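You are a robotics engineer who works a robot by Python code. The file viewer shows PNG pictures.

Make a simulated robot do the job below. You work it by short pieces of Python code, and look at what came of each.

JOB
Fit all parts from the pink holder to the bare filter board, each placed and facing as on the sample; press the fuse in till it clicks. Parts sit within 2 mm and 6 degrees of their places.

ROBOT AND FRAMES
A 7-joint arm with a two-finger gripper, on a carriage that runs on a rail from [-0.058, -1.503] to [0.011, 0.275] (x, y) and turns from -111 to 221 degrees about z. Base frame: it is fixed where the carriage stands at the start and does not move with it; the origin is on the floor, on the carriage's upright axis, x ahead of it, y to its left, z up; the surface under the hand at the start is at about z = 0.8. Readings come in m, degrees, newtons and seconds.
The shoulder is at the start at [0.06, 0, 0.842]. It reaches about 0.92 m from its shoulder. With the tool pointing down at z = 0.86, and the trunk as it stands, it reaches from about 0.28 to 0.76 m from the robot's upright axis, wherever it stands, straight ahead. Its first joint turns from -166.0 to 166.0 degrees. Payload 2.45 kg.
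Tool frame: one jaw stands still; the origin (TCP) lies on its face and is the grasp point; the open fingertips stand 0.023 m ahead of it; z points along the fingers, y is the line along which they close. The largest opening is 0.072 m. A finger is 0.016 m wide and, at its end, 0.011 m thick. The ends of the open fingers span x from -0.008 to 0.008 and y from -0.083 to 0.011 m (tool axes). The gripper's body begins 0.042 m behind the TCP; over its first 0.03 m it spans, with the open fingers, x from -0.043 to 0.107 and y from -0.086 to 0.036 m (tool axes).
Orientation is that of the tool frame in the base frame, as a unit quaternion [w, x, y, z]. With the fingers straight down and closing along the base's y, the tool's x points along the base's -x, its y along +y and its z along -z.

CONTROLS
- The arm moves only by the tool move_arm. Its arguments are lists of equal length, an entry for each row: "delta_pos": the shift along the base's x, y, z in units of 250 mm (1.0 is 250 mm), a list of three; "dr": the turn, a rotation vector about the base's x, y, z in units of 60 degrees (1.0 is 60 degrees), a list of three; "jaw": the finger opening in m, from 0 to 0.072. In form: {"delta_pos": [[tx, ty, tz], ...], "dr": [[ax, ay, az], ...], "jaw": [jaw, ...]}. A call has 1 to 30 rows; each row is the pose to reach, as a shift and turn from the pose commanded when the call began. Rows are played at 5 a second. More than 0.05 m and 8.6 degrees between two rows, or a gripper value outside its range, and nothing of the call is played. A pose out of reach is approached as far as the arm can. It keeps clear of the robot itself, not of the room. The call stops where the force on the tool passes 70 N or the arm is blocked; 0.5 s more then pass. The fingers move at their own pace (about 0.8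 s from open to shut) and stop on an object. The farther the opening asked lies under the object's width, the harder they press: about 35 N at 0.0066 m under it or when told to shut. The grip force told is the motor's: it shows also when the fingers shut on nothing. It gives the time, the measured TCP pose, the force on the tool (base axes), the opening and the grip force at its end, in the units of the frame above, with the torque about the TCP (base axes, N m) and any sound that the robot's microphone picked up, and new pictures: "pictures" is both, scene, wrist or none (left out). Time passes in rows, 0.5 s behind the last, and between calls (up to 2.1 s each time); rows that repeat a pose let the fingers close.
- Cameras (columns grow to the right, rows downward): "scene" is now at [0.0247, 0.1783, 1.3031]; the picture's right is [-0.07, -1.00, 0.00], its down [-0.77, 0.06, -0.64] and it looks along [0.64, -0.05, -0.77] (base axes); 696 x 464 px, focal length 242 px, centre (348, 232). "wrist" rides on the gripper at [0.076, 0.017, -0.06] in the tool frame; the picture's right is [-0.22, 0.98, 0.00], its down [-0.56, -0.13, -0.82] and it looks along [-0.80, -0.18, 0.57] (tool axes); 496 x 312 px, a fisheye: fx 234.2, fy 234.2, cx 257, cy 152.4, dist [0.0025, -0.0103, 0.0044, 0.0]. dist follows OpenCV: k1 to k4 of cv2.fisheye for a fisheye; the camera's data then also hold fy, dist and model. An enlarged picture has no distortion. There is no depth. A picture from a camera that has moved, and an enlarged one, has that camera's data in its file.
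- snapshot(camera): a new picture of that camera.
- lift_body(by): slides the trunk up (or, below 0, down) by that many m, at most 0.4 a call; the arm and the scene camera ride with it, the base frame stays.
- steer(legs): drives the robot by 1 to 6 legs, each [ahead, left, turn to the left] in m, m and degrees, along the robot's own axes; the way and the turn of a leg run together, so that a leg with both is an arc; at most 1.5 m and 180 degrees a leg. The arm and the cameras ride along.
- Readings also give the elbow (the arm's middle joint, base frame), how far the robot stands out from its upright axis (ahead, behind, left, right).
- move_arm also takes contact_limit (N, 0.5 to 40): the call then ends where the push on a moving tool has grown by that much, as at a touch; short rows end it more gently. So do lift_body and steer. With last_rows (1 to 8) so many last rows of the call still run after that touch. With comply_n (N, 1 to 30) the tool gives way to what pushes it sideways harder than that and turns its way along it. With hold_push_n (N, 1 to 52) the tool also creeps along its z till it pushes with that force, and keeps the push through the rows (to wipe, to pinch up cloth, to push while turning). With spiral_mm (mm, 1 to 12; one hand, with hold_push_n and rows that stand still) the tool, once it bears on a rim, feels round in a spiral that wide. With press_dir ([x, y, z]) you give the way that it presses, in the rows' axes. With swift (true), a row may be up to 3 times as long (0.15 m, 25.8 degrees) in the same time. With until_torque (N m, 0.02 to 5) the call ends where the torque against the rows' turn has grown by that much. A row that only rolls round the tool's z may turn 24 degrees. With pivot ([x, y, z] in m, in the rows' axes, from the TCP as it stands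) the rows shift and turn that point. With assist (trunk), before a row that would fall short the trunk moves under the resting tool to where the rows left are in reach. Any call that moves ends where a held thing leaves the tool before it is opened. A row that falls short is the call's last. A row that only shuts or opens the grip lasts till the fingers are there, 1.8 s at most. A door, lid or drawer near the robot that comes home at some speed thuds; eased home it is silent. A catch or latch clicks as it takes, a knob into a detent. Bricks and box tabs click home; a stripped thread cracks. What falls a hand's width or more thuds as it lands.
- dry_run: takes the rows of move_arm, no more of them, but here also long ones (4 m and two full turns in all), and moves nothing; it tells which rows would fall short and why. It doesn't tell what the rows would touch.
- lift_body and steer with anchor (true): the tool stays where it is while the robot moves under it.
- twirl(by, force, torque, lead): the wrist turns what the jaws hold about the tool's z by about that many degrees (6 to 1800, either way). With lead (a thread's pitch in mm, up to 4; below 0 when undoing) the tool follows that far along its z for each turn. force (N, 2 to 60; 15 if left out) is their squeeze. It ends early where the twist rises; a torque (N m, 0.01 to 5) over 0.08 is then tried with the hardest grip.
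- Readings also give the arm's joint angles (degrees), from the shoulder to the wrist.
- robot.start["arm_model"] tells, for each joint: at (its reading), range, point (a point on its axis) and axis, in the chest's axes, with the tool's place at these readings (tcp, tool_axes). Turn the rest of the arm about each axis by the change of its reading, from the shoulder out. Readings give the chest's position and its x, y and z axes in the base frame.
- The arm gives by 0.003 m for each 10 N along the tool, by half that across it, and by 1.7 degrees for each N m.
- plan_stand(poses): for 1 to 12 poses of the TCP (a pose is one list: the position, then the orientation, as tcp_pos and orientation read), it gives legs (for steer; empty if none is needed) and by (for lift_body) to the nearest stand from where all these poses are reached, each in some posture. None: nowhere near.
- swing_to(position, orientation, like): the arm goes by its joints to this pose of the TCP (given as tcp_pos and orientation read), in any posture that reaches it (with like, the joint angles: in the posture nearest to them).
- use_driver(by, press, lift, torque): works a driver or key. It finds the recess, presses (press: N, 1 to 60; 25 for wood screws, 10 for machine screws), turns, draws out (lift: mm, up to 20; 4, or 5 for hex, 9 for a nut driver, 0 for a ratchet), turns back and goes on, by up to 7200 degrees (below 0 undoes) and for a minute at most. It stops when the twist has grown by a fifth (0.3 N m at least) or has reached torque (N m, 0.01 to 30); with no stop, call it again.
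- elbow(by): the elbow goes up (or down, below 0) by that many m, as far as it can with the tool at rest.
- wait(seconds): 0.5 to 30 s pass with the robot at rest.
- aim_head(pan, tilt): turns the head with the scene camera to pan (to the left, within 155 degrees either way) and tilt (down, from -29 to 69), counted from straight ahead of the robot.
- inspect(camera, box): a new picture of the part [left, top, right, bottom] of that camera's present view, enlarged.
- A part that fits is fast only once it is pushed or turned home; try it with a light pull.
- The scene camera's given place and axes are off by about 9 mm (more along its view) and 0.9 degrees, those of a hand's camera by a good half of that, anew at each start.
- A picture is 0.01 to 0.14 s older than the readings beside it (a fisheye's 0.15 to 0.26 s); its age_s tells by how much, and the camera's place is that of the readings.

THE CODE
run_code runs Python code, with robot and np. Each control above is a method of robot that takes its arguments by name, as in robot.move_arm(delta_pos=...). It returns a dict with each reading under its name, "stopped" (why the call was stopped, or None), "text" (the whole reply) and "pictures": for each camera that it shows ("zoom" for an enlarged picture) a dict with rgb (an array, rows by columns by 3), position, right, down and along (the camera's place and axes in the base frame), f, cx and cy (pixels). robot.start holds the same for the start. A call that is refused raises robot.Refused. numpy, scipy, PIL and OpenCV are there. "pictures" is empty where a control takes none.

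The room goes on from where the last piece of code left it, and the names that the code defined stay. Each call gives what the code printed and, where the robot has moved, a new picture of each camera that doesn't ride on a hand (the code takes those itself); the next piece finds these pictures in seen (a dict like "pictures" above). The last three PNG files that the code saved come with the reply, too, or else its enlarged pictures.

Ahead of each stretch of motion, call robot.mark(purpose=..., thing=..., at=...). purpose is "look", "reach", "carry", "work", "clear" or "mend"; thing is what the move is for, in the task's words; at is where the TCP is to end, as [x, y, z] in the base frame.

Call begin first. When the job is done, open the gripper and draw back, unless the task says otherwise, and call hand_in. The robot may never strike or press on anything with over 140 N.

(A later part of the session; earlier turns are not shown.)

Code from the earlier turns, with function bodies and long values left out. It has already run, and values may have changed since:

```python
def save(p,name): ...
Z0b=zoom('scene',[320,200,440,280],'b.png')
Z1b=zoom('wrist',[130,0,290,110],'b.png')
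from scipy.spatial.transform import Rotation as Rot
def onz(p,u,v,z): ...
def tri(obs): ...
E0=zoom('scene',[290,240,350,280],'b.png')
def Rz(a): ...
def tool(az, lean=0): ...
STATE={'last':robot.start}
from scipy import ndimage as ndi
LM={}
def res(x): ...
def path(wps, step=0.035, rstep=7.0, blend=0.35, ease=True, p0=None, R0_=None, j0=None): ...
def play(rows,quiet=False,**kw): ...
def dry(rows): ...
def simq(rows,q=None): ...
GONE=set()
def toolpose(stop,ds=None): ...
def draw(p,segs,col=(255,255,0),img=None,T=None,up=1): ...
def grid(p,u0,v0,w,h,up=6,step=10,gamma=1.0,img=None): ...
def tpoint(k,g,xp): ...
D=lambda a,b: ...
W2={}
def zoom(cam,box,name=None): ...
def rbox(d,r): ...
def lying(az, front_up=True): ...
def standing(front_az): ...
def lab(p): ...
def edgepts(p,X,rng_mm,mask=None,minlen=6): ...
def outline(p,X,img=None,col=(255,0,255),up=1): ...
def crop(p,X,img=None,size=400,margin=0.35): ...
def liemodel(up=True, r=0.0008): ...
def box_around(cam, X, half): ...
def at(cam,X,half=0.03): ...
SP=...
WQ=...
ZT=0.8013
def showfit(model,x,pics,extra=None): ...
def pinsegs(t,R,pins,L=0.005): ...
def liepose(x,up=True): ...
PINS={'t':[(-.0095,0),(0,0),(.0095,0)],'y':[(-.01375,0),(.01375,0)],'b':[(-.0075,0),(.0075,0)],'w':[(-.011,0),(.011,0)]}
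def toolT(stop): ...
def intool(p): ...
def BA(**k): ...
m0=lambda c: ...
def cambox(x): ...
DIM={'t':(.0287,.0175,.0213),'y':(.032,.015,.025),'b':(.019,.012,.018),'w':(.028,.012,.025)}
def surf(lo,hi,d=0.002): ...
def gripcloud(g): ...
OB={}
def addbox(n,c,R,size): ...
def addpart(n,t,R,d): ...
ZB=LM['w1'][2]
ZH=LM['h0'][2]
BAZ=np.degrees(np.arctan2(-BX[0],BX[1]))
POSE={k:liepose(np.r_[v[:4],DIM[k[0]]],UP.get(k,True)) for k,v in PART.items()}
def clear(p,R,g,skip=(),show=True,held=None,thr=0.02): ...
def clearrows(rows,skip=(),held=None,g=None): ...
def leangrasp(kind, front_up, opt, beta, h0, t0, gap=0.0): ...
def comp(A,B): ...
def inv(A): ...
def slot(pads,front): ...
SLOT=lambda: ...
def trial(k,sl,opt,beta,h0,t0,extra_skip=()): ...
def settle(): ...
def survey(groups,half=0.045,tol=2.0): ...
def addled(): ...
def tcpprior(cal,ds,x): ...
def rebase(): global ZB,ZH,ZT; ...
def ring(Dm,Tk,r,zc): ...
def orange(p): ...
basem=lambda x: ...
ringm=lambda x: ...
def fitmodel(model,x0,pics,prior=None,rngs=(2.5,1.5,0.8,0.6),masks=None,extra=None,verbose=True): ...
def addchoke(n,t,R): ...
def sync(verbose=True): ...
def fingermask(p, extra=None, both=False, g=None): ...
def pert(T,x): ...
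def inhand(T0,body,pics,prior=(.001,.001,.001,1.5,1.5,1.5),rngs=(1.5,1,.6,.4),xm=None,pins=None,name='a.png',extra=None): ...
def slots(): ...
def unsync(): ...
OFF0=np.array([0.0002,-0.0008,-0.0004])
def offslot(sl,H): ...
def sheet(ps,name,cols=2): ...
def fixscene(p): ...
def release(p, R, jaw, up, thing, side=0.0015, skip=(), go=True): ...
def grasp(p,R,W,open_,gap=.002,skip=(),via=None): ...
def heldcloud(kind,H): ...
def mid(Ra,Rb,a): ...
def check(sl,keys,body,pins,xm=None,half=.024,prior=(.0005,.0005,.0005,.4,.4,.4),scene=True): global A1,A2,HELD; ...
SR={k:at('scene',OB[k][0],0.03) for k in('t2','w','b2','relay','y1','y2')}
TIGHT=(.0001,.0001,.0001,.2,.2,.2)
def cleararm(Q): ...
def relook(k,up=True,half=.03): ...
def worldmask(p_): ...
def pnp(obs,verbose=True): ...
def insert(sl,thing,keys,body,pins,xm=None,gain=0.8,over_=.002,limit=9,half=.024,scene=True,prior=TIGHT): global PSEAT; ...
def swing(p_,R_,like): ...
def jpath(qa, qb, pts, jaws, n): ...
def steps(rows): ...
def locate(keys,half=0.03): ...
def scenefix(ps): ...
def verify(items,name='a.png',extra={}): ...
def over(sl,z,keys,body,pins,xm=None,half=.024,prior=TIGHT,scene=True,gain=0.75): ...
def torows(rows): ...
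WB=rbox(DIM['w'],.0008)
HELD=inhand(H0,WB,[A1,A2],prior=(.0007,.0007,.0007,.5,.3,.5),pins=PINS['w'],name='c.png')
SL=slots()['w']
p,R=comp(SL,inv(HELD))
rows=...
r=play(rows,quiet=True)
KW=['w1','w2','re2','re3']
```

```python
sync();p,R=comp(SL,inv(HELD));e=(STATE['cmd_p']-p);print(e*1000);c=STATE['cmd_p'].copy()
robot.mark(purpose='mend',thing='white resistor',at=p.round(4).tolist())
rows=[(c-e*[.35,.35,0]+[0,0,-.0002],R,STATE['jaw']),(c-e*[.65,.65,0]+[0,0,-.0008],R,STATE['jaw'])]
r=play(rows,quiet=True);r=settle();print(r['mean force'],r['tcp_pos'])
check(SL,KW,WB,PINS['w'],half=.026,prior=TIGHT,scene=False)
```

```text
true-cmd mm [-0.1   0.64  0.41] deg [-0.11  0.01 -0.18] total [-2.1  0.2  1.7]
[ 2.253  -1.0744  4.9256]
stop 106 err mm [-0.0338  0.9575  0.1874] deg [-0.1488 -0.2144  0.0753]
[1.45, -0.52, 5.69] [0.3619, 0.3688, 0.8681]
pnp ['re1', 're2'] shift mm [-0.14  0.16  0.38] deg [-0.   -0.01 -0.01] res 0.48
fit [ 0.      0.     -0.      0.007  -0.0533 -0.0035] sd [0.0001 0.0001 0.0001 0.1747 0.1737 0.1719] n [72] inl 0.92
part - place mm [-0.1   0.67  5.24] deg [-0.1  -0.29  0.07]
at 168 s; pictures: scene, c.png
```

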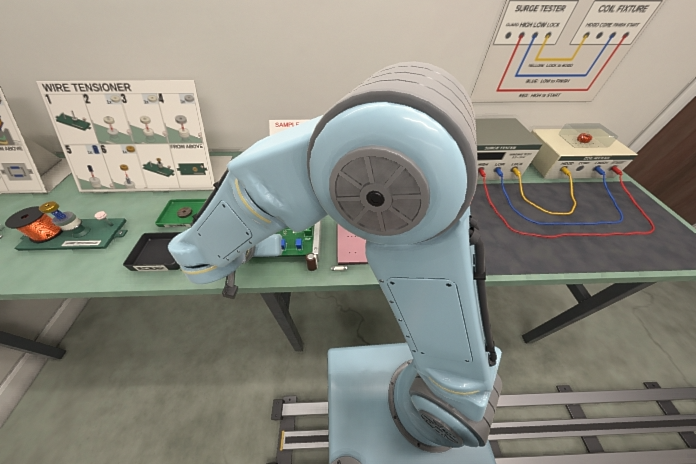

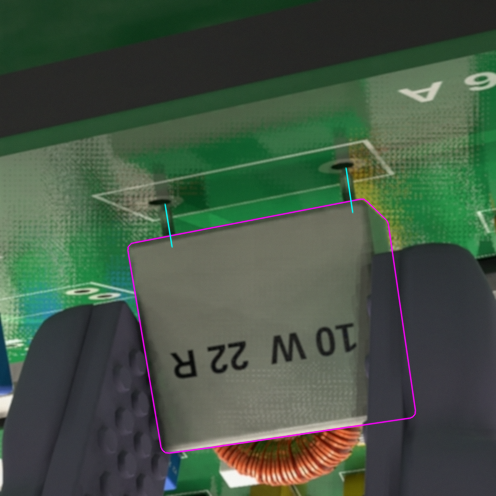

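```python
print(p,STATE['cmd_p'],toolpose(STATE['stop'])[0])
c=STATE['cmd_p'].copy()
r=play([(c+[-.0003,-.0004,.0003],R,STATE['jaw']),(c+[-.0005,-.0007,0],R,STATE['jaw'])],quiet=True);r=settle();print(r['mean force'],r['tcp_pos'])
check(SL,KW,WB,PINS['w'],half=.026,prior=TIGHT,scene=False)
```

```text
[0.3626 0.3679 0.8629] [0.3634 0.3675 0.867 ] [0.3624 0.3686 0.868 ]
stop 108 err mm [-0.9338  1.9575 -1.6126] deg [0.0034 0.037  0.0074]
[0.46, 0.04, -0.33] [0.362, 0.3688, 0.8656]
pnp [] shift mm [-0.37  0.73  0.4 ] deg [-0.   -0.01  0.01] res None
fit [ 0.      0.      0.      0.0054 -0.0295 -0.0062] sd [0.0001 0.0001 0.0001 0.1749 0.1737 0.1718] n [72] inl 0.9
part - place mm [-0.4   0.17  2.25] deg [ 0.04  0.11 -0.05]
at 170 s; pictures: scene, c.png
```

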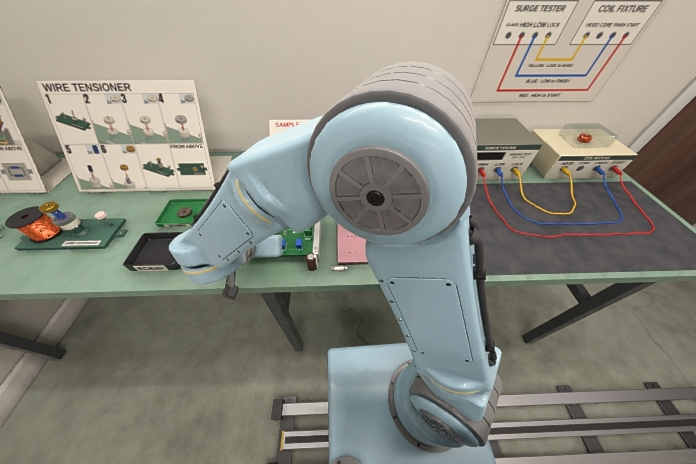

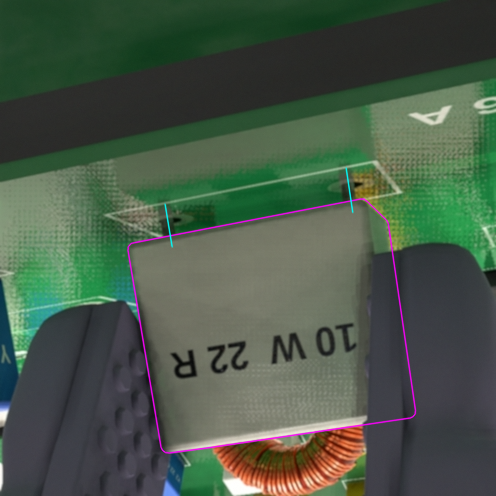

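```python
c=STATE['cmd_p'].copy()
robot.mark(purpose='work',thing='white resistor',at=p.round(4).tolist())
r=play([(c+[0,0,z],R,STATE['jaw']) for z in(-.0015,-.003,-.0042)],quiet=True,contact_limit=10);print(r['stopped'],r['contact_force'],r['tcp_pos'])
PSEAT=(c+[0,0,-.0026],R)
check(SL,['re1','re3'],WB,PINS['w'],half=.026,prior=TIGHT,scene=False)
```

```text
stop 110 err mm [-0.4338 -0.0425  0.3874] deg [0.0034 0.037  0.0074]
None [-1.0, 0.0, 1.5] [0.3625, 0.3668, 0.8632]
pnp [] shift mm [-0.28  0.13 -0.15] deg [0. 0. 0.] res None
fit [-0.      0.     -0.      0.0045  0.004  -0.0072] sd [0.0001 0.0001 0.0001 0.1747 0.1733 0.1715] n [72] inl 0.92
part - place mm [ 0.11 -1.27  0.49] deg [-0.11 -0.04  0.01]
at 170 s; pictures: scene, c.png
```

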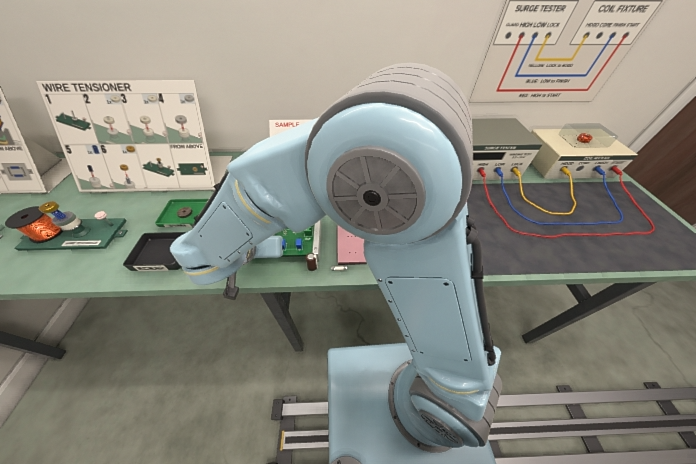

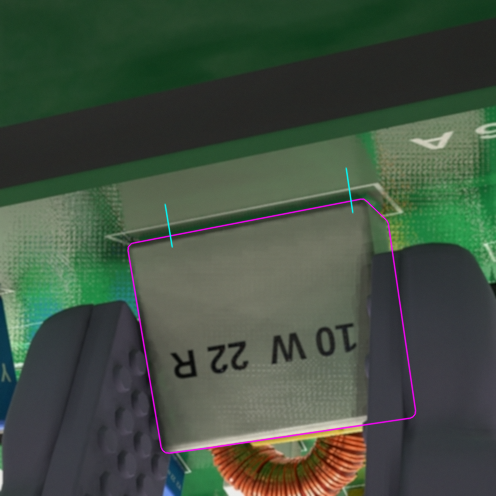

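```python
addpart('wS',*SL,DIM['w']);GONE.update({'w1','w2'})
p,R=STATE['cmd_p'].copy()+[0,0,.0003],STATE['cmd_R']
release(p,R,0.0345,[p+R[:,1]*.003+[-.008,0,.025],p+R[:,1]*.003+[-.008,0,.05]],'white resistor',side=.0025)
unsync()
def cyl(D_,L,r=.0008,n=32):
    a=np.linspace(0,2*np.pi,n,endpoint=False);out=[]
    for sz in(-1,1):
        for b in np.linspace(0,np.pi/2,4):
            rr=D_/2-r+r*np.cos(b);out.append(np.c_[rr*np.cos(a),rr*np.sin(a),np.full(n,sz*(L/2-r+r*np.sin(b)))])
    return np.concatenate(out)
print(tri([(SP['fuse'],348,232),(WQ['fuse'],243,257)]))
fusem=lambda x: cyl(x[3],x[4],.0005)@lying(x[2]).T+[x[0],x[1],ZT+x[3]/2]
FP=[SP['fuse'],WQ['fuse'],E0]
c=onz(WQ['fuse'],243,257,ZT+.005);print(c)
xf=fitmodel(fusem,[c[0],c[1],88,.0103,.038],FP,prior=[.002,.002,4,.0005,.001],rngs=(1.5,1,.6));ims=showfit(fusem,xf,FP)
ecm=lambda x:(cyl(x[5],x[6],.0015)+[0,0,x[6]/2])@Rot.from_rotvec(np.radians([x[3],x[4],0])).as_matrix().T+x[:3]
EP=[SP['ec'],WQ['ec'],E0]
xe=fitmodel(ecm,[.3385,.2395,ZT+.005,0,0,.022,.037],EP,prior=[.002,.002,.001,2,2,.002,.002],rngs=(2,1.5,1,.6));ims+=showfit(ecm,xe,EP)
rem=lambda x: rbox(x[4:7],.0008)@Rz(x[2]).T+[x[0],x[1],x[3]]
RP=[SP['relay'],Z1b,SR['relay']]
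xl=fitmodel(rem,[.636,.0215,85,ZT+.005,.029,.013,.025],RP,prior=[.003,.003,4,.0003,.002,.002,.002],rngs=(2,1.5,1,.6));ims+=showfit(rem,xl,RP)
sheet(ims,'a.png',3)
print('holder corner',onz(WQ['fuse'],264,339,ZH),onz(WQ['fuse'],0,379,ZH),onz(Z0b,104,361,ZH))
```

```text
path: fix/wS -0.6@0; mov/wS 6.9@0; mov/bA 7.0@0; fix/board 7.5@0; mov/board 7.5@0; fix/clipR 10.8@0
stop 111 err mm [-0.7612  2.1602  0.0861] deg [0.0034 0.037  0.0074]
None [0.0, 0.3, 0.6] 0.0347
(array([0.3241, 0.1757, 0.8067]), [0.16, 0.16])
[0.3238 0.1753 0.8052]
fit [ 0.3241  0.1753 89.8422  0.0099  0.038 ] sd [0.     0.002  0.1256 0.     0.001 ] n [74, 73, 74] inl 0.61
fit [0.3347 0.2407 0.8057 0.8495 3.8445 0.0226 0.0381] sd [0.0002 0.0001 0.0007 0.1353 0.2246 0.0001 0.0008] n [64, 93, 64] inl 0.63
fit [ 0.6365  0.0216 85.6691  0.805   0.0288  0.0153  0.0251] sd [0.0002 0.0001 0.29   0.0002 0.0001 0.0002 0.0002] n [107, 106, 104] inl 0.82
holder corner [0.3371 0.1773 0.8122] [0.3353 0.1373 0.8122] [0.337  0.1774 0.8122]
at 172 s; pictures: scene, a.png
```

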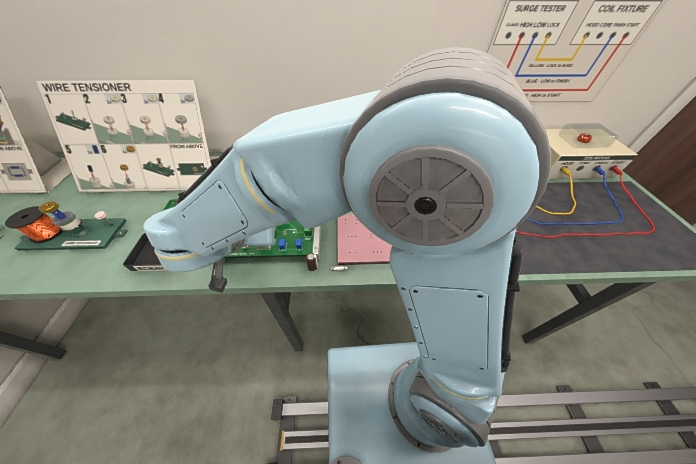

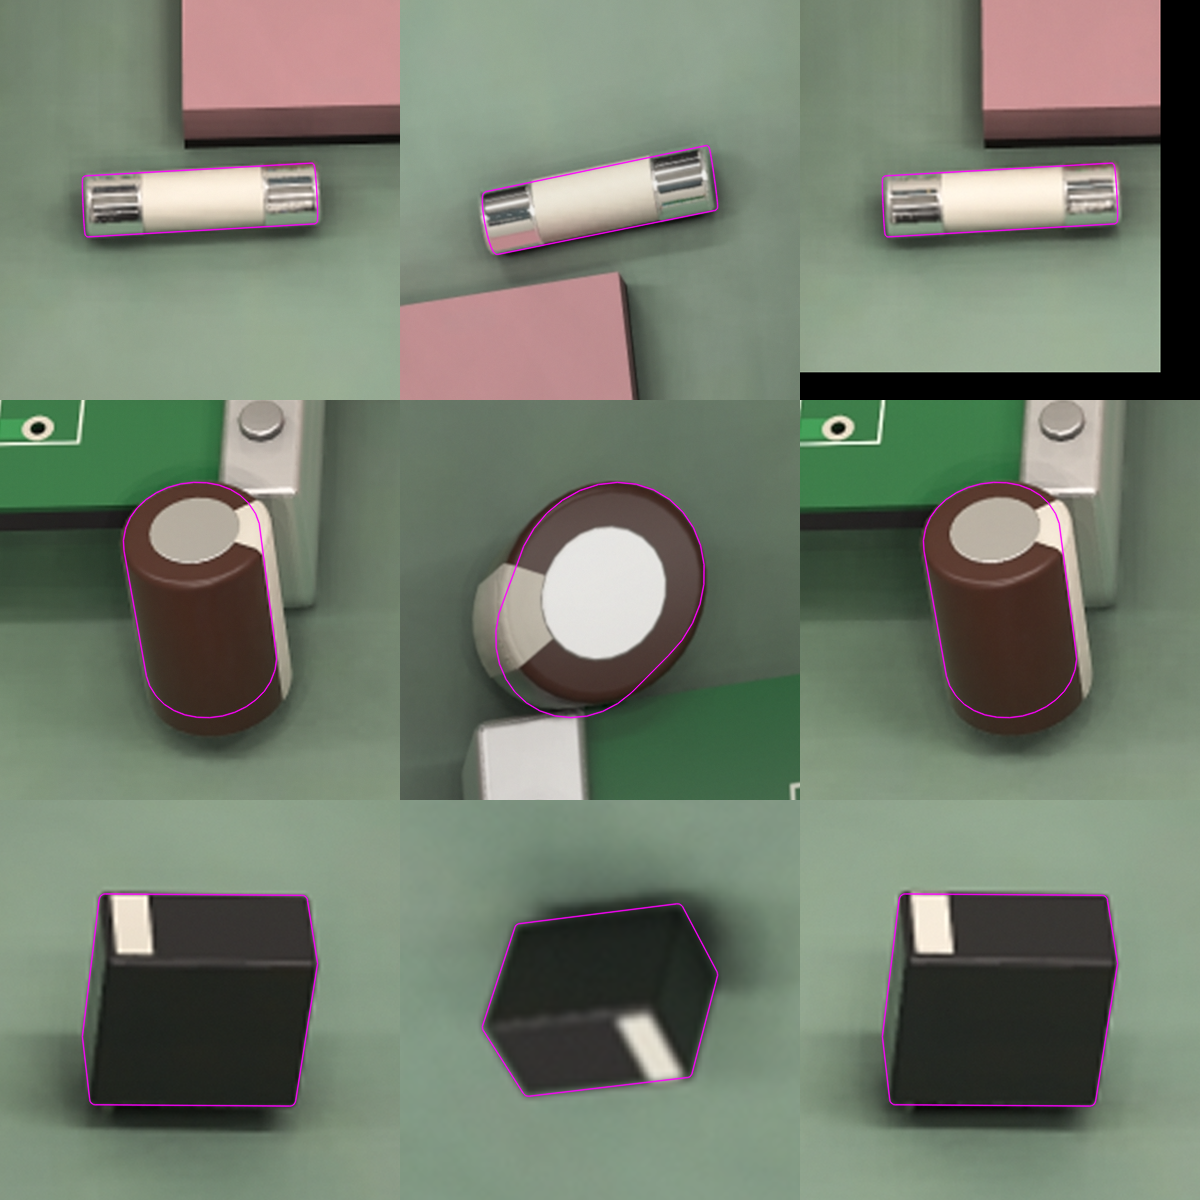

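```python
def corners(p_,uv,z):return np.array([onz(p_,*a_,z) for a_ in uv])
cr=corners(W2['boardR'],[(251,230),(355,219),(356,276),(252,286)],ZB);print(cr.mean(0),(LM['re1']+LM['re2'])/4+LM['re3']/2,np.linalg.norm(LM['re3']-(LM['re1']+LM['re2'])/2))
DIM['r']=(.0289,.0151,.025);RBODY=rbox(DIM['r'],.0008);PINS['r']=[(.011,-.0038),(.011,.0038),(-.011,0)]
_slots=slots
def slots():
    s=_slots();s['relay']=((LM['re1']+LM['re2'])/4+LM['re3']/2,Rz(BAZ+90));s['ec']=((LM['ec1']+LM['ec2'])/2,Rz(BAZ+180));return s
POSE['relay']=(np.array([xl[0],xl[1],ZT+.005]),Rz(xl[2]));addpart('relay',*POSE['relay'],DIM['r'])
GR=(np.array([DIM['r'][0]/2,0,.023+.007]),tool(90))
p,R=comp(POSE['relay'],GR);print(p,R);clear(p,R,.036,('relay',));clear(*comp(slots()['relay'],GR),.036)
pre=p+R[:,1]*.003+[0,0,.025]
p0,R0c=STATE['cmd_p'],STATE['cmd_R']
rows=path([([.43,.25,.945],mid(R0c,R,.5),0.036),(pre+[-.03,.0,.04],R,0.037),(pre,R,0.037,0.02)],step=.045,rstep=8)
clearrows(rows);Q=simq(rows);print(Q[::3].round(0));cleararm(Q);d=dry(rows)
```

```text
[0.4218 0.2962 0.8342] [0.422  0.2962 0.8342] 0.022043451091536617
[0.6376 0.0361 0.8352] [[-0.9971  0.0755  0.    ]
 [ 0.0755  0.9971  0.    ]
 [ 0.      0.     -1.    ]]
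  fix/table 11.8; mov/table 11.8
  mov/OUT 5.8; fix/board 7.0; mov/board 7.0; fix/yB 11.8
  path: fix/relay 7.6@12; mov/relay 9.3@12
[[-45.  13.  19. 115. -68.  57.  85.   0.]
 [-22.   9.  17. 110. -36.  56.  39.   0.]
 [ -8.  17.  13. 102. -26.  62.  12.   0.]
 [  2.  30.  11.  84. -28.  78.  -8.   0.]
 [  2.  36.  10.  80. -28.  76.  -8.   0.]]
  arm: 
13 rows: every row is in reach
at 172 s; pictures: scene
```

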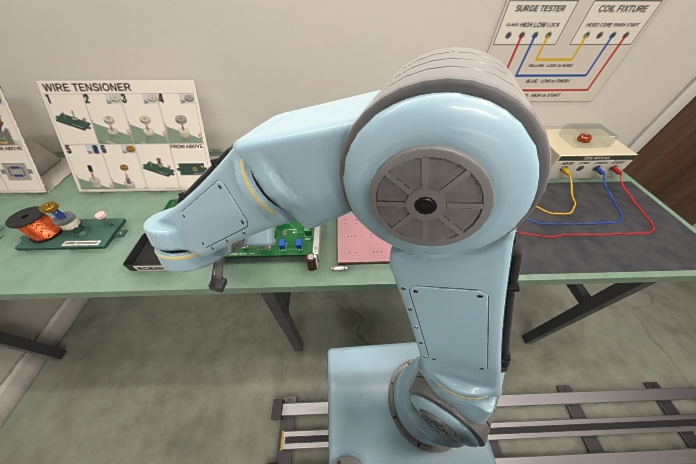

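```python
robot.mark(purpose='reach',thing='relay',at=p.round(4).tolist())
r=play(rows,quiet=True);print(r['stopped'],r['contact_force'],r['joint angles']);settle()
zoom('wrist',[200,100,300,200]);pnp([])
A=at('wrist',OB['relay'][0],.028);B=at('scene',OB['relay'][0],.028)
x=fitmodel(rem,np.r_[xl[:3],ZT+.005,DIM['r']],[A],prior=[.002,.002,1,.0002,.0001,.0001,.0001],rngs=(2.5,1.5,1,.6),masks=[worldmask(A)]);print(x-xl)
sheet([draw(A,pinsegs(x[[0,1,3]],Rz(x[2]),PINS['r']),(0,255,255),outline(A,rem(x))),outline(B,rem(xl))],'a.png')
save(zoom('scene',[208,195,328,275]),'b.png')
```

```text
stop 112 err mm [-3.9442  2.9585  2.3402] deg [0.013  0.3436 0.2033]
None [-0.7, 0.0, -0.1] [1.6, 35.9, 9.4, 80.2, -27.5, 76.4, -8.7]
pnp [] shift mm [-0.61  0.84  0.54] deg [ 0.01 -0.    0.01] res None
fit [ 0.6369  0.0231 85.9268  0.8052  0.0288  0.0152  0.025 ] sd [0.0001 0.0001 0.3222 0.0002 0.0001 0.0001 0.0001] n [90] inl 0.77
[ 0.0004  0.0015  0.2577  0.0002  0.0001 -0.0001 -0.0001]
at 176 s; pictures: scene, a.png, b.png
```

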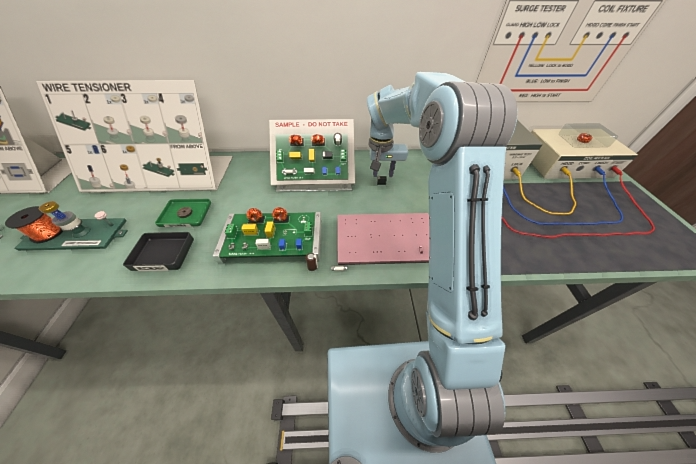

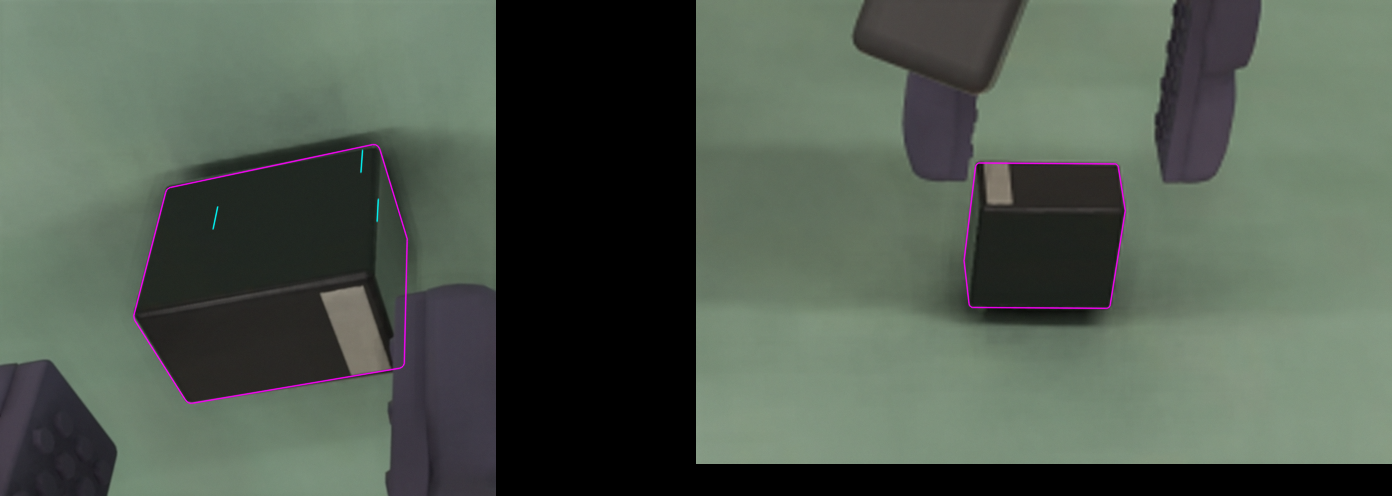

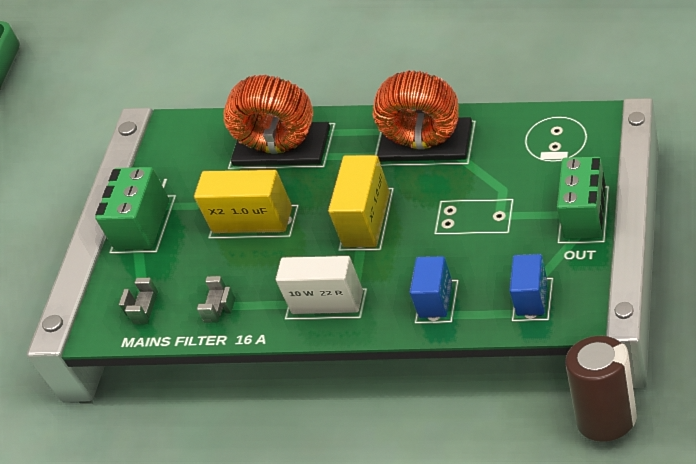

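```python
sync();STATE['off']=OFF0.copy();STATE['offR']=np.eye(3)
POSE['relay']=(np.array([x[0],x[1],ZT+.005]),Rz(x[2]));addpart('relay',*POSE['relay'],DIM['r'])
p,R=comp(POSE['relay'],GR);print((STATE['cmd_p']-p)@R*1000)
grasp(p,R,DIM['r'][0],0.037,gap=.003,via=[(p+R[:,1]*.004+[0,0,.018],R,.037,.008)])
zoom('wrist',[200,100,300,200]);pnp([])
H0=inv(GR);H0[0][1]=-.014
A1=at('wrist',OB['relay'][0],0.026);A2=at('scene',OB['relay'][0],0.026)
HELD=inhand(H0,RBODY,[A1],prior=(.0012,.0003,.0012,.3,.3,.4),pins=PINS['r'],name='c.png',rngs=(2.5,1.5,1,.6,.4));print(HELD)
OB.pop('relay');unsync();SL=slots()['relay']
p,R=comp(SL,inv(HELD));p0,R0c=STATE['cmd_p'],STATE['cmd_R'];hc_=heldcloud('r',HELD)
rows=path([(p0+[-.004,0,.035],R0c,None,.02),([.52,.13,.92],R),(p+[.004,-.01,.06],R),(p+[0,0,.03],R,None,.025),(p+[0,0,.010],R,None,.02)],step=0.042,rstep=8)
clearrows(rows,held=hc_,g=.0285);Q=simq(rows);print(Q[::4].round(0));cleararm(Q);d=dry(rows)
```

```text
true-cmd mm [-3.43  2.02  2.2 ] deg [0.03 0.2  0.11] total [-3.2  1.2  1.8]
[  3.7762   3.2565 -27.2018]
  path: fix/relay 0.5@4; mov/relay 5.4@1; fix/table 11.8@4; mov/table 11.8@4
stop 114 err mm [-0.5855 -0.5389 -0.1598] deg [-0.0081 -0.2291 -0.169 ]
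None [0.17, -0.17, -0.2] 0.0275 34.6
pnp [] shift mm [-0.56 -0.05  0.39] deg [-0.  0. -0.] res None
fit [ 0.0015 -0.     -0.0014 -0.1025 -0.0768  0.1534] sd [0.0001 0.0001 0.0001 0.242  0.2718 0.2892] n [71] inl 0.93
(array([ 0.0015, -0.014 ,  0.0286]), array([[-0.0027,  1.    ,  0.0013],
       [ 1.    ,  0.0027, -0.0018],
       [-0.0018,  0.0013, -1.    ]]))
  path: held/board 5.0@13; held/table 6.4@0; mov/OUT 12.8@13; fix/yB 14.6@12; fix/board 15.5@13; mov/board 15.6@13; fix/table 17.0@0; mov/table 17.0@0
[[  2.  37.   9.  81. -27.  73.  -8.   0.]
 [ -4.  24.  11.  93. -26.  75.  -2.   0.]
 [-17.  18.  16.  99. -26.  74.  16.   0.]
 [-27.  22.  18. 101. -26.  68.  31.   0.]]
  arm: 
14 rows: every row is in reach
at 178 s; pictures: scene, c.png
```

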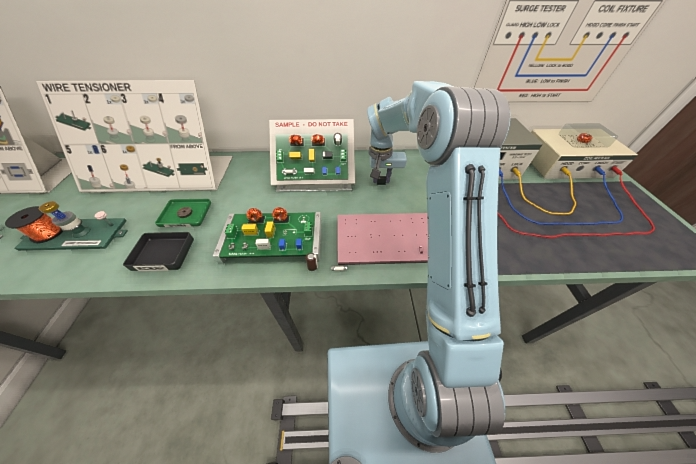

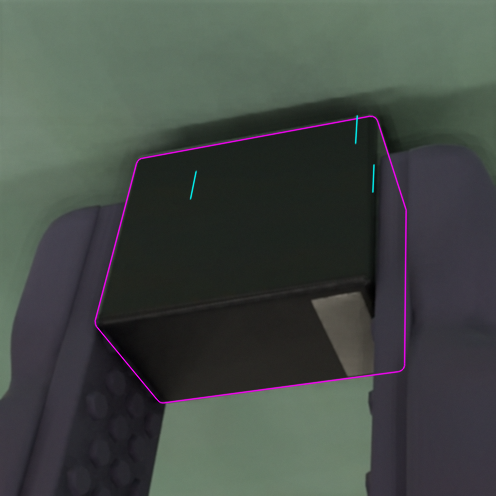

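```python
robot.mark(purpose='carry',thing='relay',at=p.round(4).tolist())
r=play(rows,quiet=True);print(r['stopped'],r['contact_force'],r['grip_width'],r['grasp_force'],r['joint angles']);settle()
KR=['re1','re3','ec1','ec2']
check(SL,KR,RBODY,PINS['r'],half=.028,prior=(.001,.0003,.001,.3,.3,.3),scene=True);print(HELD[0])
save(robot.snapshot(camera='wrist')['pictures']['wrist'],'a.png')
```

```text
stop 116 err mm [ 1.3957  0.8706 -0.1478] deg [-0.1275  0.0381 -0.0191]
None [-0.4, -0.5, 0.2] 0.0275 34.6 [-26.5, 23.4, 18.5, 101.4, -26.8, 66.6, 32.2]
pnp ['re2', 're3'] shift mm [ 0.3  -0.11  0.99] deg [-0.   -0.02 -0.  ] res 0.15
fit [ 0.0002  0.0002 -0.0003  0.0206  0.0663 -0.0347] sd [0.0001 0.0001 0.0001 0.224  0.2336 0.234 ] n [75, 51] inl 0.79
part - place mm [ 1.88  1.01 10.22] deg [-0.11  0.23 -0.04]
[ 0.0017 -0.0138  0.0283]
at 182 s; pictures: scene, c.png, a.png
```

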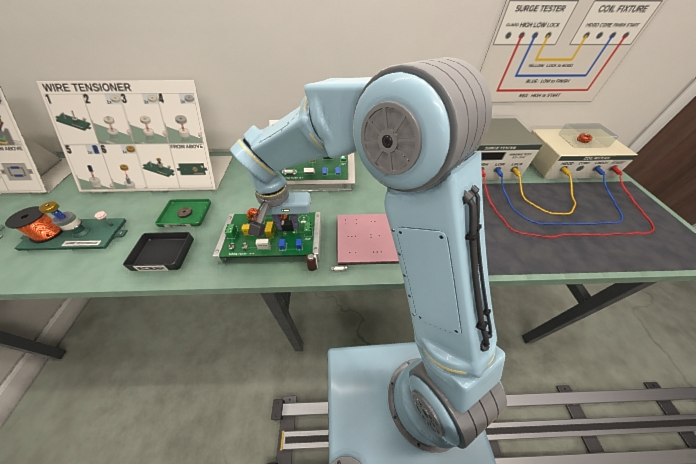

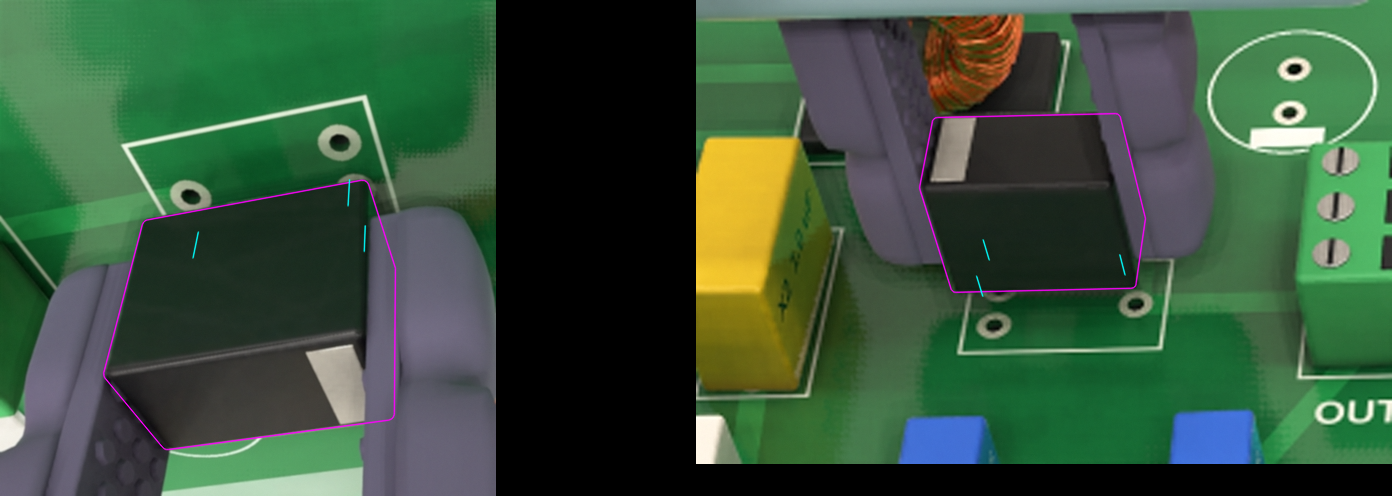

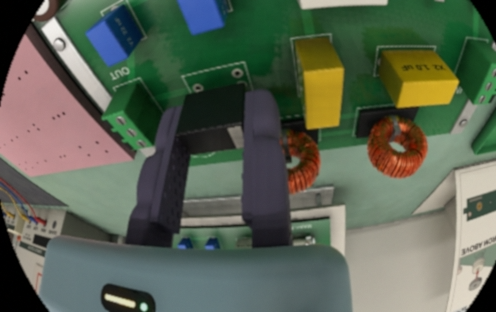

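```python
scenefix([at('scene',LM['re3'],.05)])
def fitheld(T0,body,d0,pics,prior,dprior,rngs=(.8,.5,.4),xm=None,pins=None):
    tp=[intool(p_) for p_ in pics];g=STATE['last']['grip_width']
    def model(x):
        t,R_=pert(T0,x);return body(x[6:])@R_.T+t
    ms=[fingermask(q,None,both=p_['cam']=='scene',g=g) for q,p_ in zip(tp,pics)]
    x=fitmodel(model,np.r_[np.zeros(6),d0],tp,prior=list(prior)+list(dprior),rngs=rngs,masks=ms);T=pert(T0,x)
    sheet([draw(q,pinsegs(*T,pins) if pins else [],(0,255,255),outline(q,model(x))) for q in [crop(q,model(x),size=700,margin=.2) for q in tp]],'a.png');return T,x[6:]
Hn,dd=fitheld((np.array([.0006,-.014,.0293]),HELD[1]),lambda d_:rbox(d_,.0008),DIM['r'],[A1,A2],(.001,.0004,.0006,.2,.2,.3),(.0002,.0005,.0005),rngs=(1.2,.8,.5,.4),pins=PINS['r'])
print(Hn[0],dd);offslot(SL,Hn)
print(toolpose(STATE['stop'])[0]-STATE['last']['tcp_pos'])
```

```text
scene fix n 4 [-0.141  -0.0394  0.0091] [-0.0117 -0.0013  0.015 ]
fit [ 0.0001 -0.0002 -0.0002 -0.046  -0.0115  0.0421  0.0289  0.016   0.0247] sd [0.0001 0.0001 0.0002 0.1722 0.1898 0.2221 0.0001 0.0001 0.0001] n [76, 54] inl 0.82
[ 0.0007 -0.0142  0.0291] [0.0289 0.016  0.0247]
part - place mm [2.84 0.61 9.44] deg [-0.07  0.21 -0.09]
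[ 0.0008  0.     -0.0004]
at 182 s; pictures: a.png
```

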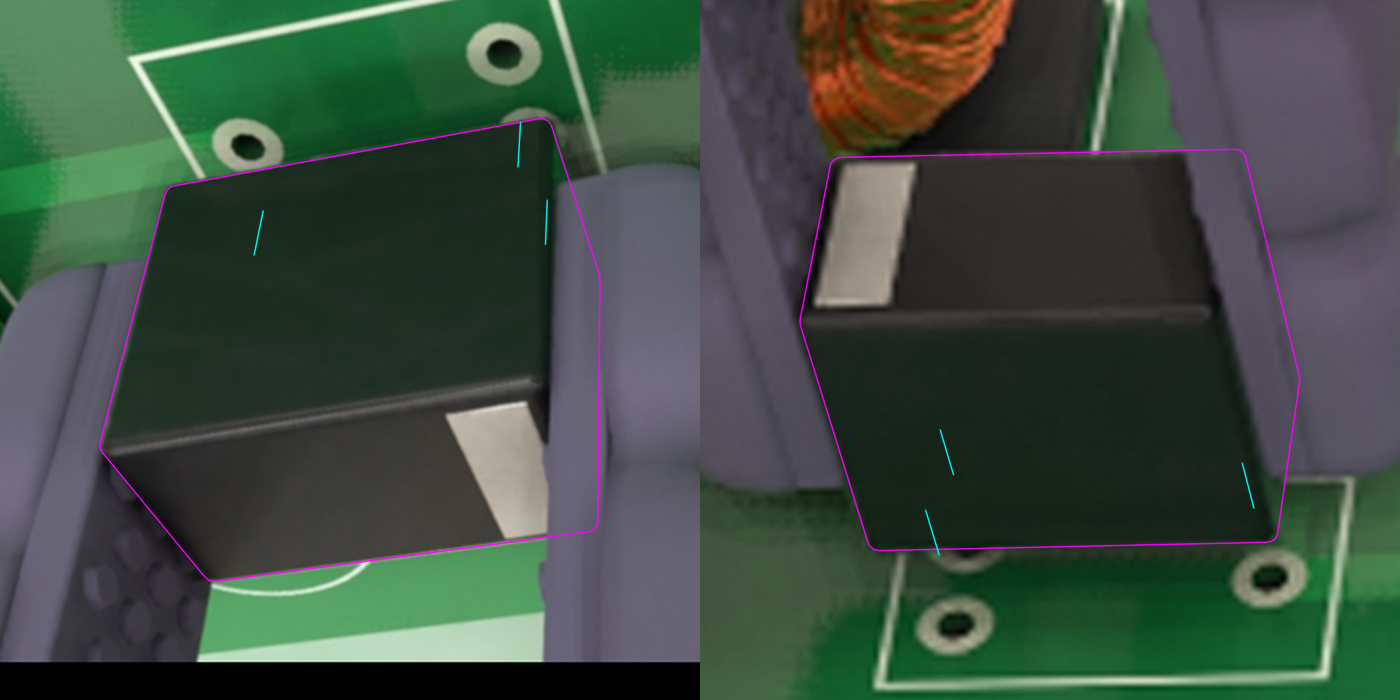

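```python
print(np.linalg.norm(cr[0]-cr[1]),np.linalg.norm(cr[1]-cr[2]))
HELD=Hn;DIM['r']=tuple(dd);RBODY=rbox(dd,.0008)
over(SL,.0068,KR,RBODY,PINS['r'],None,.028,gain=.85)
print(toolpose(STATE['stop'])[0]-STATE['last']['tcp_pos'])
```

```text
0.03152693731065862 0.018443134256202524
true-cmd mm [ 2.17  0.87 -0.1 ] deg [-0.09  0.16 -0.08] total [ 2.4  0.1 -0.5]
stop 118 err mm [-0.1496  1.4417 -0.5299] deg [-0.1002  0.0919 -0.0267]
None [0.6, 0.0, -0.1]
pnp ['re2'] shift mm [ 1.09  0.29 -0.61] deg [ 0.01 -0.    0.01] res 0.31
fit [-0.     -0.      0.     -0.0042 -0.0977 -0.0079] sd [0.0001 0.0001 0.0001 0.1626 0.1725 0.1692] n [77, 52] inl 0.84
part - place mm [-0.06  0.52  7.63] deg [ 0.05 -0.33 -0.04]
[-0.0007  0.0009  0.0005]
at 183 s; pictures: scene, c.png
```

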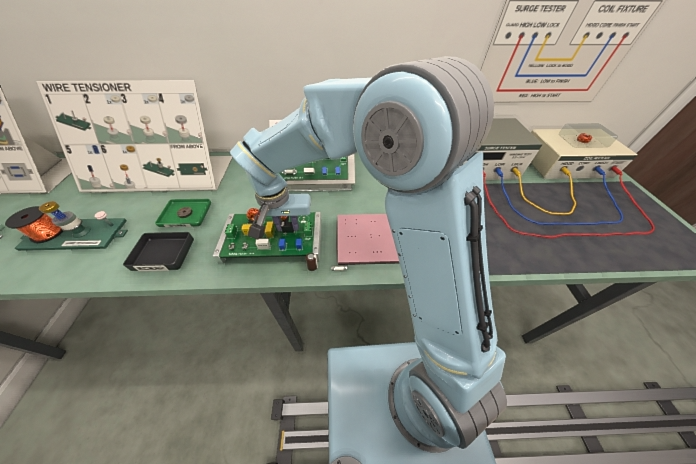

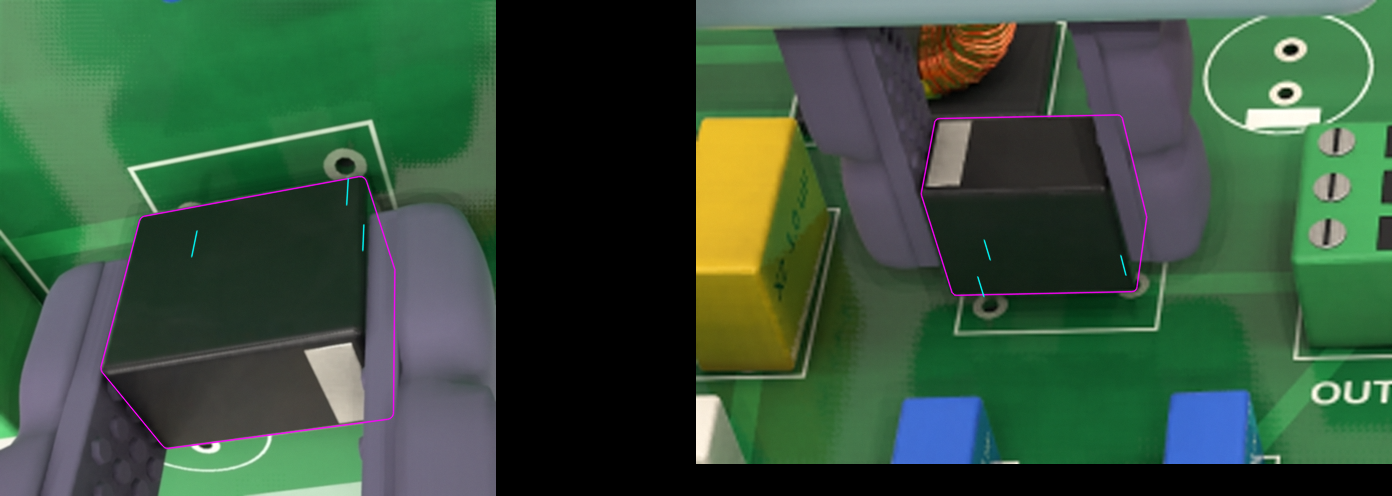

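```python
insert(SL,'relay',['ec1','ec2'],RBODY,PINS['r'],half=.028,scene=True,over_=.002,gain=.3,limit=7)
```

```text
true-cmd mm [-0.62  0.4   0.86] deg [ 0.05 -0.23 -0.05] total [1.7 0.5 0.4]
stop 120 err mm [-1.0949 -0.5128  6.2666] deg [ 0.0151 -0.0079 -0.0186]
stopped in row 4: the force on the tool changed by as much as was asked; the commanded pose now lies on the row's line, as far along as the tool got [-0.1, -0.1, 1.0] [0.0, -0.01, 0.01] 0.0275 []
pnp ['ec1'] shift mm [1.37 0.93 0.6 ] deg [-0.   -0.03  0.03] res 0.29
fit [-0.     -0.      0.      0.0279 -0.1174 -0.0705] sd [0.0001 0.0001 0.0001 0.1589 0.1672 0.164 ] n [76, 54] inl 0.98
part - place mm [-1.16 -0.31  4.86] deg [-0.04  0.1  -0.03]
at 184 s; pictures: scene, c.png
```

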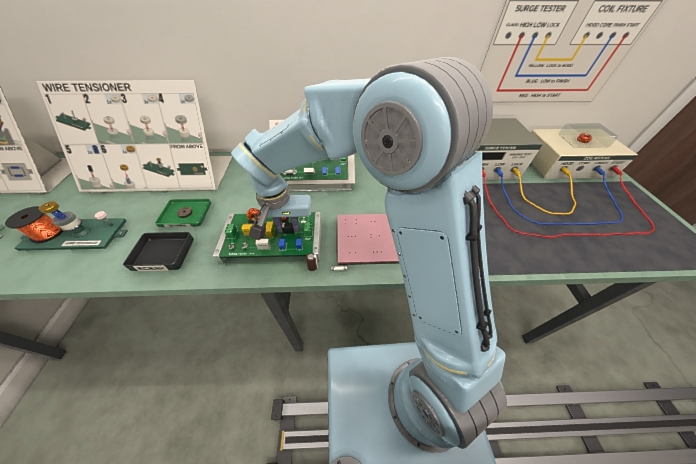

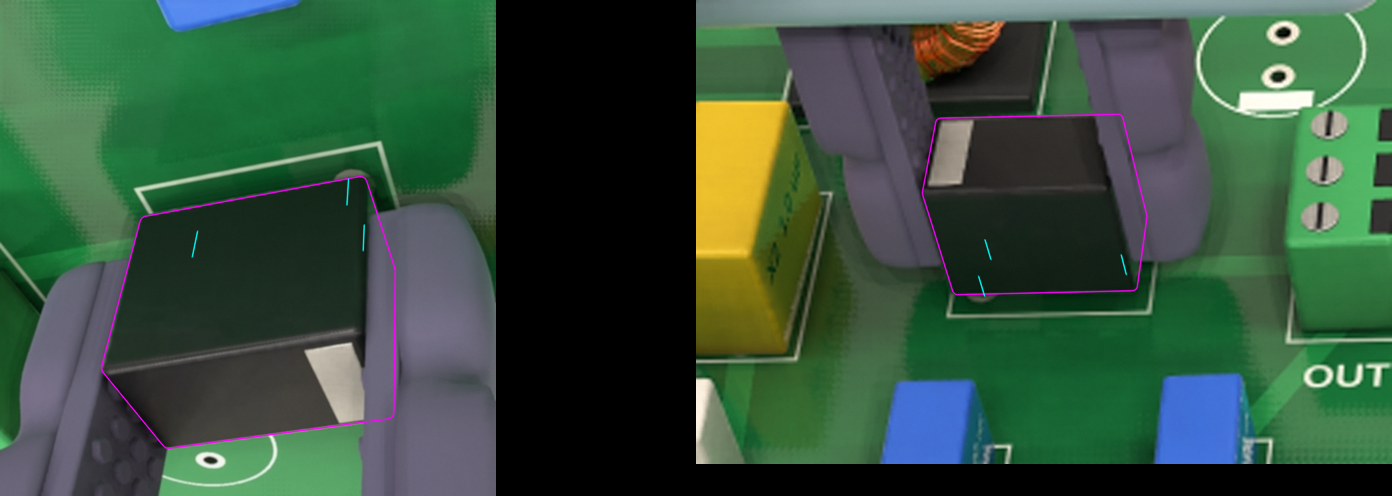

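```python
sync();c=STATE['cmd_p'].copy();R=STATE['cmd_R']
robot.mark(purpose='mend',thing='relay',at=PSEAT[0].round(4).tolist())
r=play([(c+[.0005,.0003,0],R,STATE['jaw']),(c+[.001,.0005,-.0007],R,STATE['jaw'])],quiet=True);r=settle();print(r['mean force'],r['tcp_pos'],c)
check(SL,['ec1','ec2'],RBODY,PINS['r'],half=.028,prior=TIGHT,scene=True)
```

```text
true-cmd mm [ 0.22 -0.13  0.6 ] deg [-0.03  0.22 -0.08] total [2.  0.4 1. ]
stop 121 err mm [-0.3199 -0.0746 -1.8037] deg [ 0.0263 -0.2248  0.0777]
[0.46, -0.02, 0.04] [0.4229, 0.3107, 0.8656] [0.4222 0.3102 0.8681]
pnp ['ec1'] shift mm [-0.36 -0.49 -0.14] deg [-0.01  0.   -0.02] res 0.51
fit [-0.0001 -0.     -0.     -0.0204  0.0547 -0.0062] sd [0.0001 0.0001 0.0001 0.1616 0.1723 0.1686] n [76, 54] inl 0.88
part - place mm [-0.24 -0.29  2.94] deg [-0.12 -0.03 -0.02]
at 185 s; pictures: scene, c.png
```

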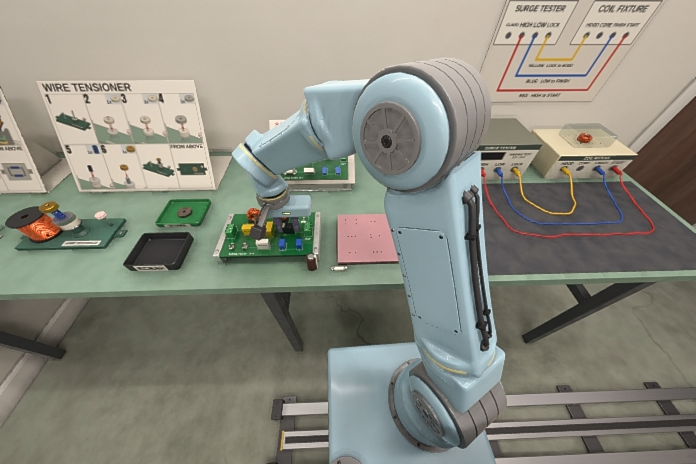

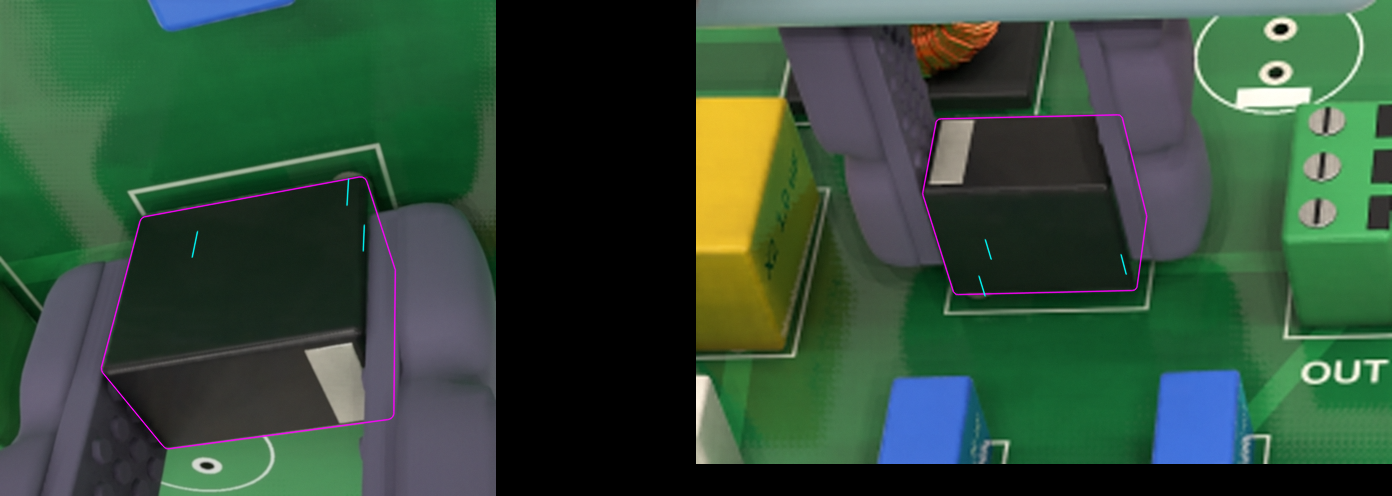

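```python
c=STATE['cmd_p'].copy()
robot.mark(purpose='work',thing='relay',at=PSEAT[0].round(4).tolist())
r=play([(c+[0,0,z],R,STATE['jaw']) for z in(-.0015,-.003,-.005)],quiet=True,contact_limit=10);print(r['stopped'],r['contact_force'],r['tcp_pos'])
PSEAT=(c+[0,0,-.0034],R)
check(SL,['ec1','ec2'],RBODY,PINS['r'],half=.028,prior=TIGHT,scene=True)
EP=[SP['ec'],WQ['ec'],W2['ecap']]
ecm=lambda x:cyl(x[3],x[4],.0015)+[0,0,x[4]/2]+x[:3]
stripe=lambda p_:(lambda m:(lambda c_:bool(m[int(c_[1]),int(c_[0])])))(ndi.binary_dilation((p_['rgb'].min(2)>125)&(p_['rgb'][...,0].astype(int)>p_['rgb'][...,2].astype(int)+8)&(p_['rgb'][...,0]>=p_['rgb'][...,1]),iterations=5))
xe=fitmodel(ecm,[.3355,.2392,ZT+.005,.0248,.039],EP[:2],prior=[.002,.002,.0002,.002,.002],rngs=(2.5,1.5,1,.6),masks=[stripe(q) for q in EP[:2]])
EQ=[crop(q,ecm(xe),size=700,margin=.1) for q in EP[:2]]
sheet([grid(q,0,0,700,700,1,50,1.0,outline(q,ecm(xe))) for q in EQ],'a.png')
```

```text
stop 123 err mm [-0.2199 -0.5746 -0.5037] deg [ 0.0263 -0.2248  0.0777]
None [-0.5, -0.9, 2.6] [0.423, 0.3101, 0.8619]
pnp ['ec1'] shift mm [ 1.18 -0.19  1.04] deg [-0.02 -0.04  0.01] res 0.1
fit [ 0.0002  0.0001  0.0001  0.0322 -0.1147  0.0274] sd [0.0001 0.0001 0.0001 0.1652 0.17   0.1697] n [77, 54] inl 0.83
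part - place mm [-0.09 -0.35  0.39] deg [-0.03 -0.11  0.07]
fit [0.3373 0.2398 0.8051 0.0248 0.0363] sd [0.     0.     0.0002 0.0001 0.0002] n [55, 70] inl 0.76
at 186 s; pictures: scene, c.png, a.png
```

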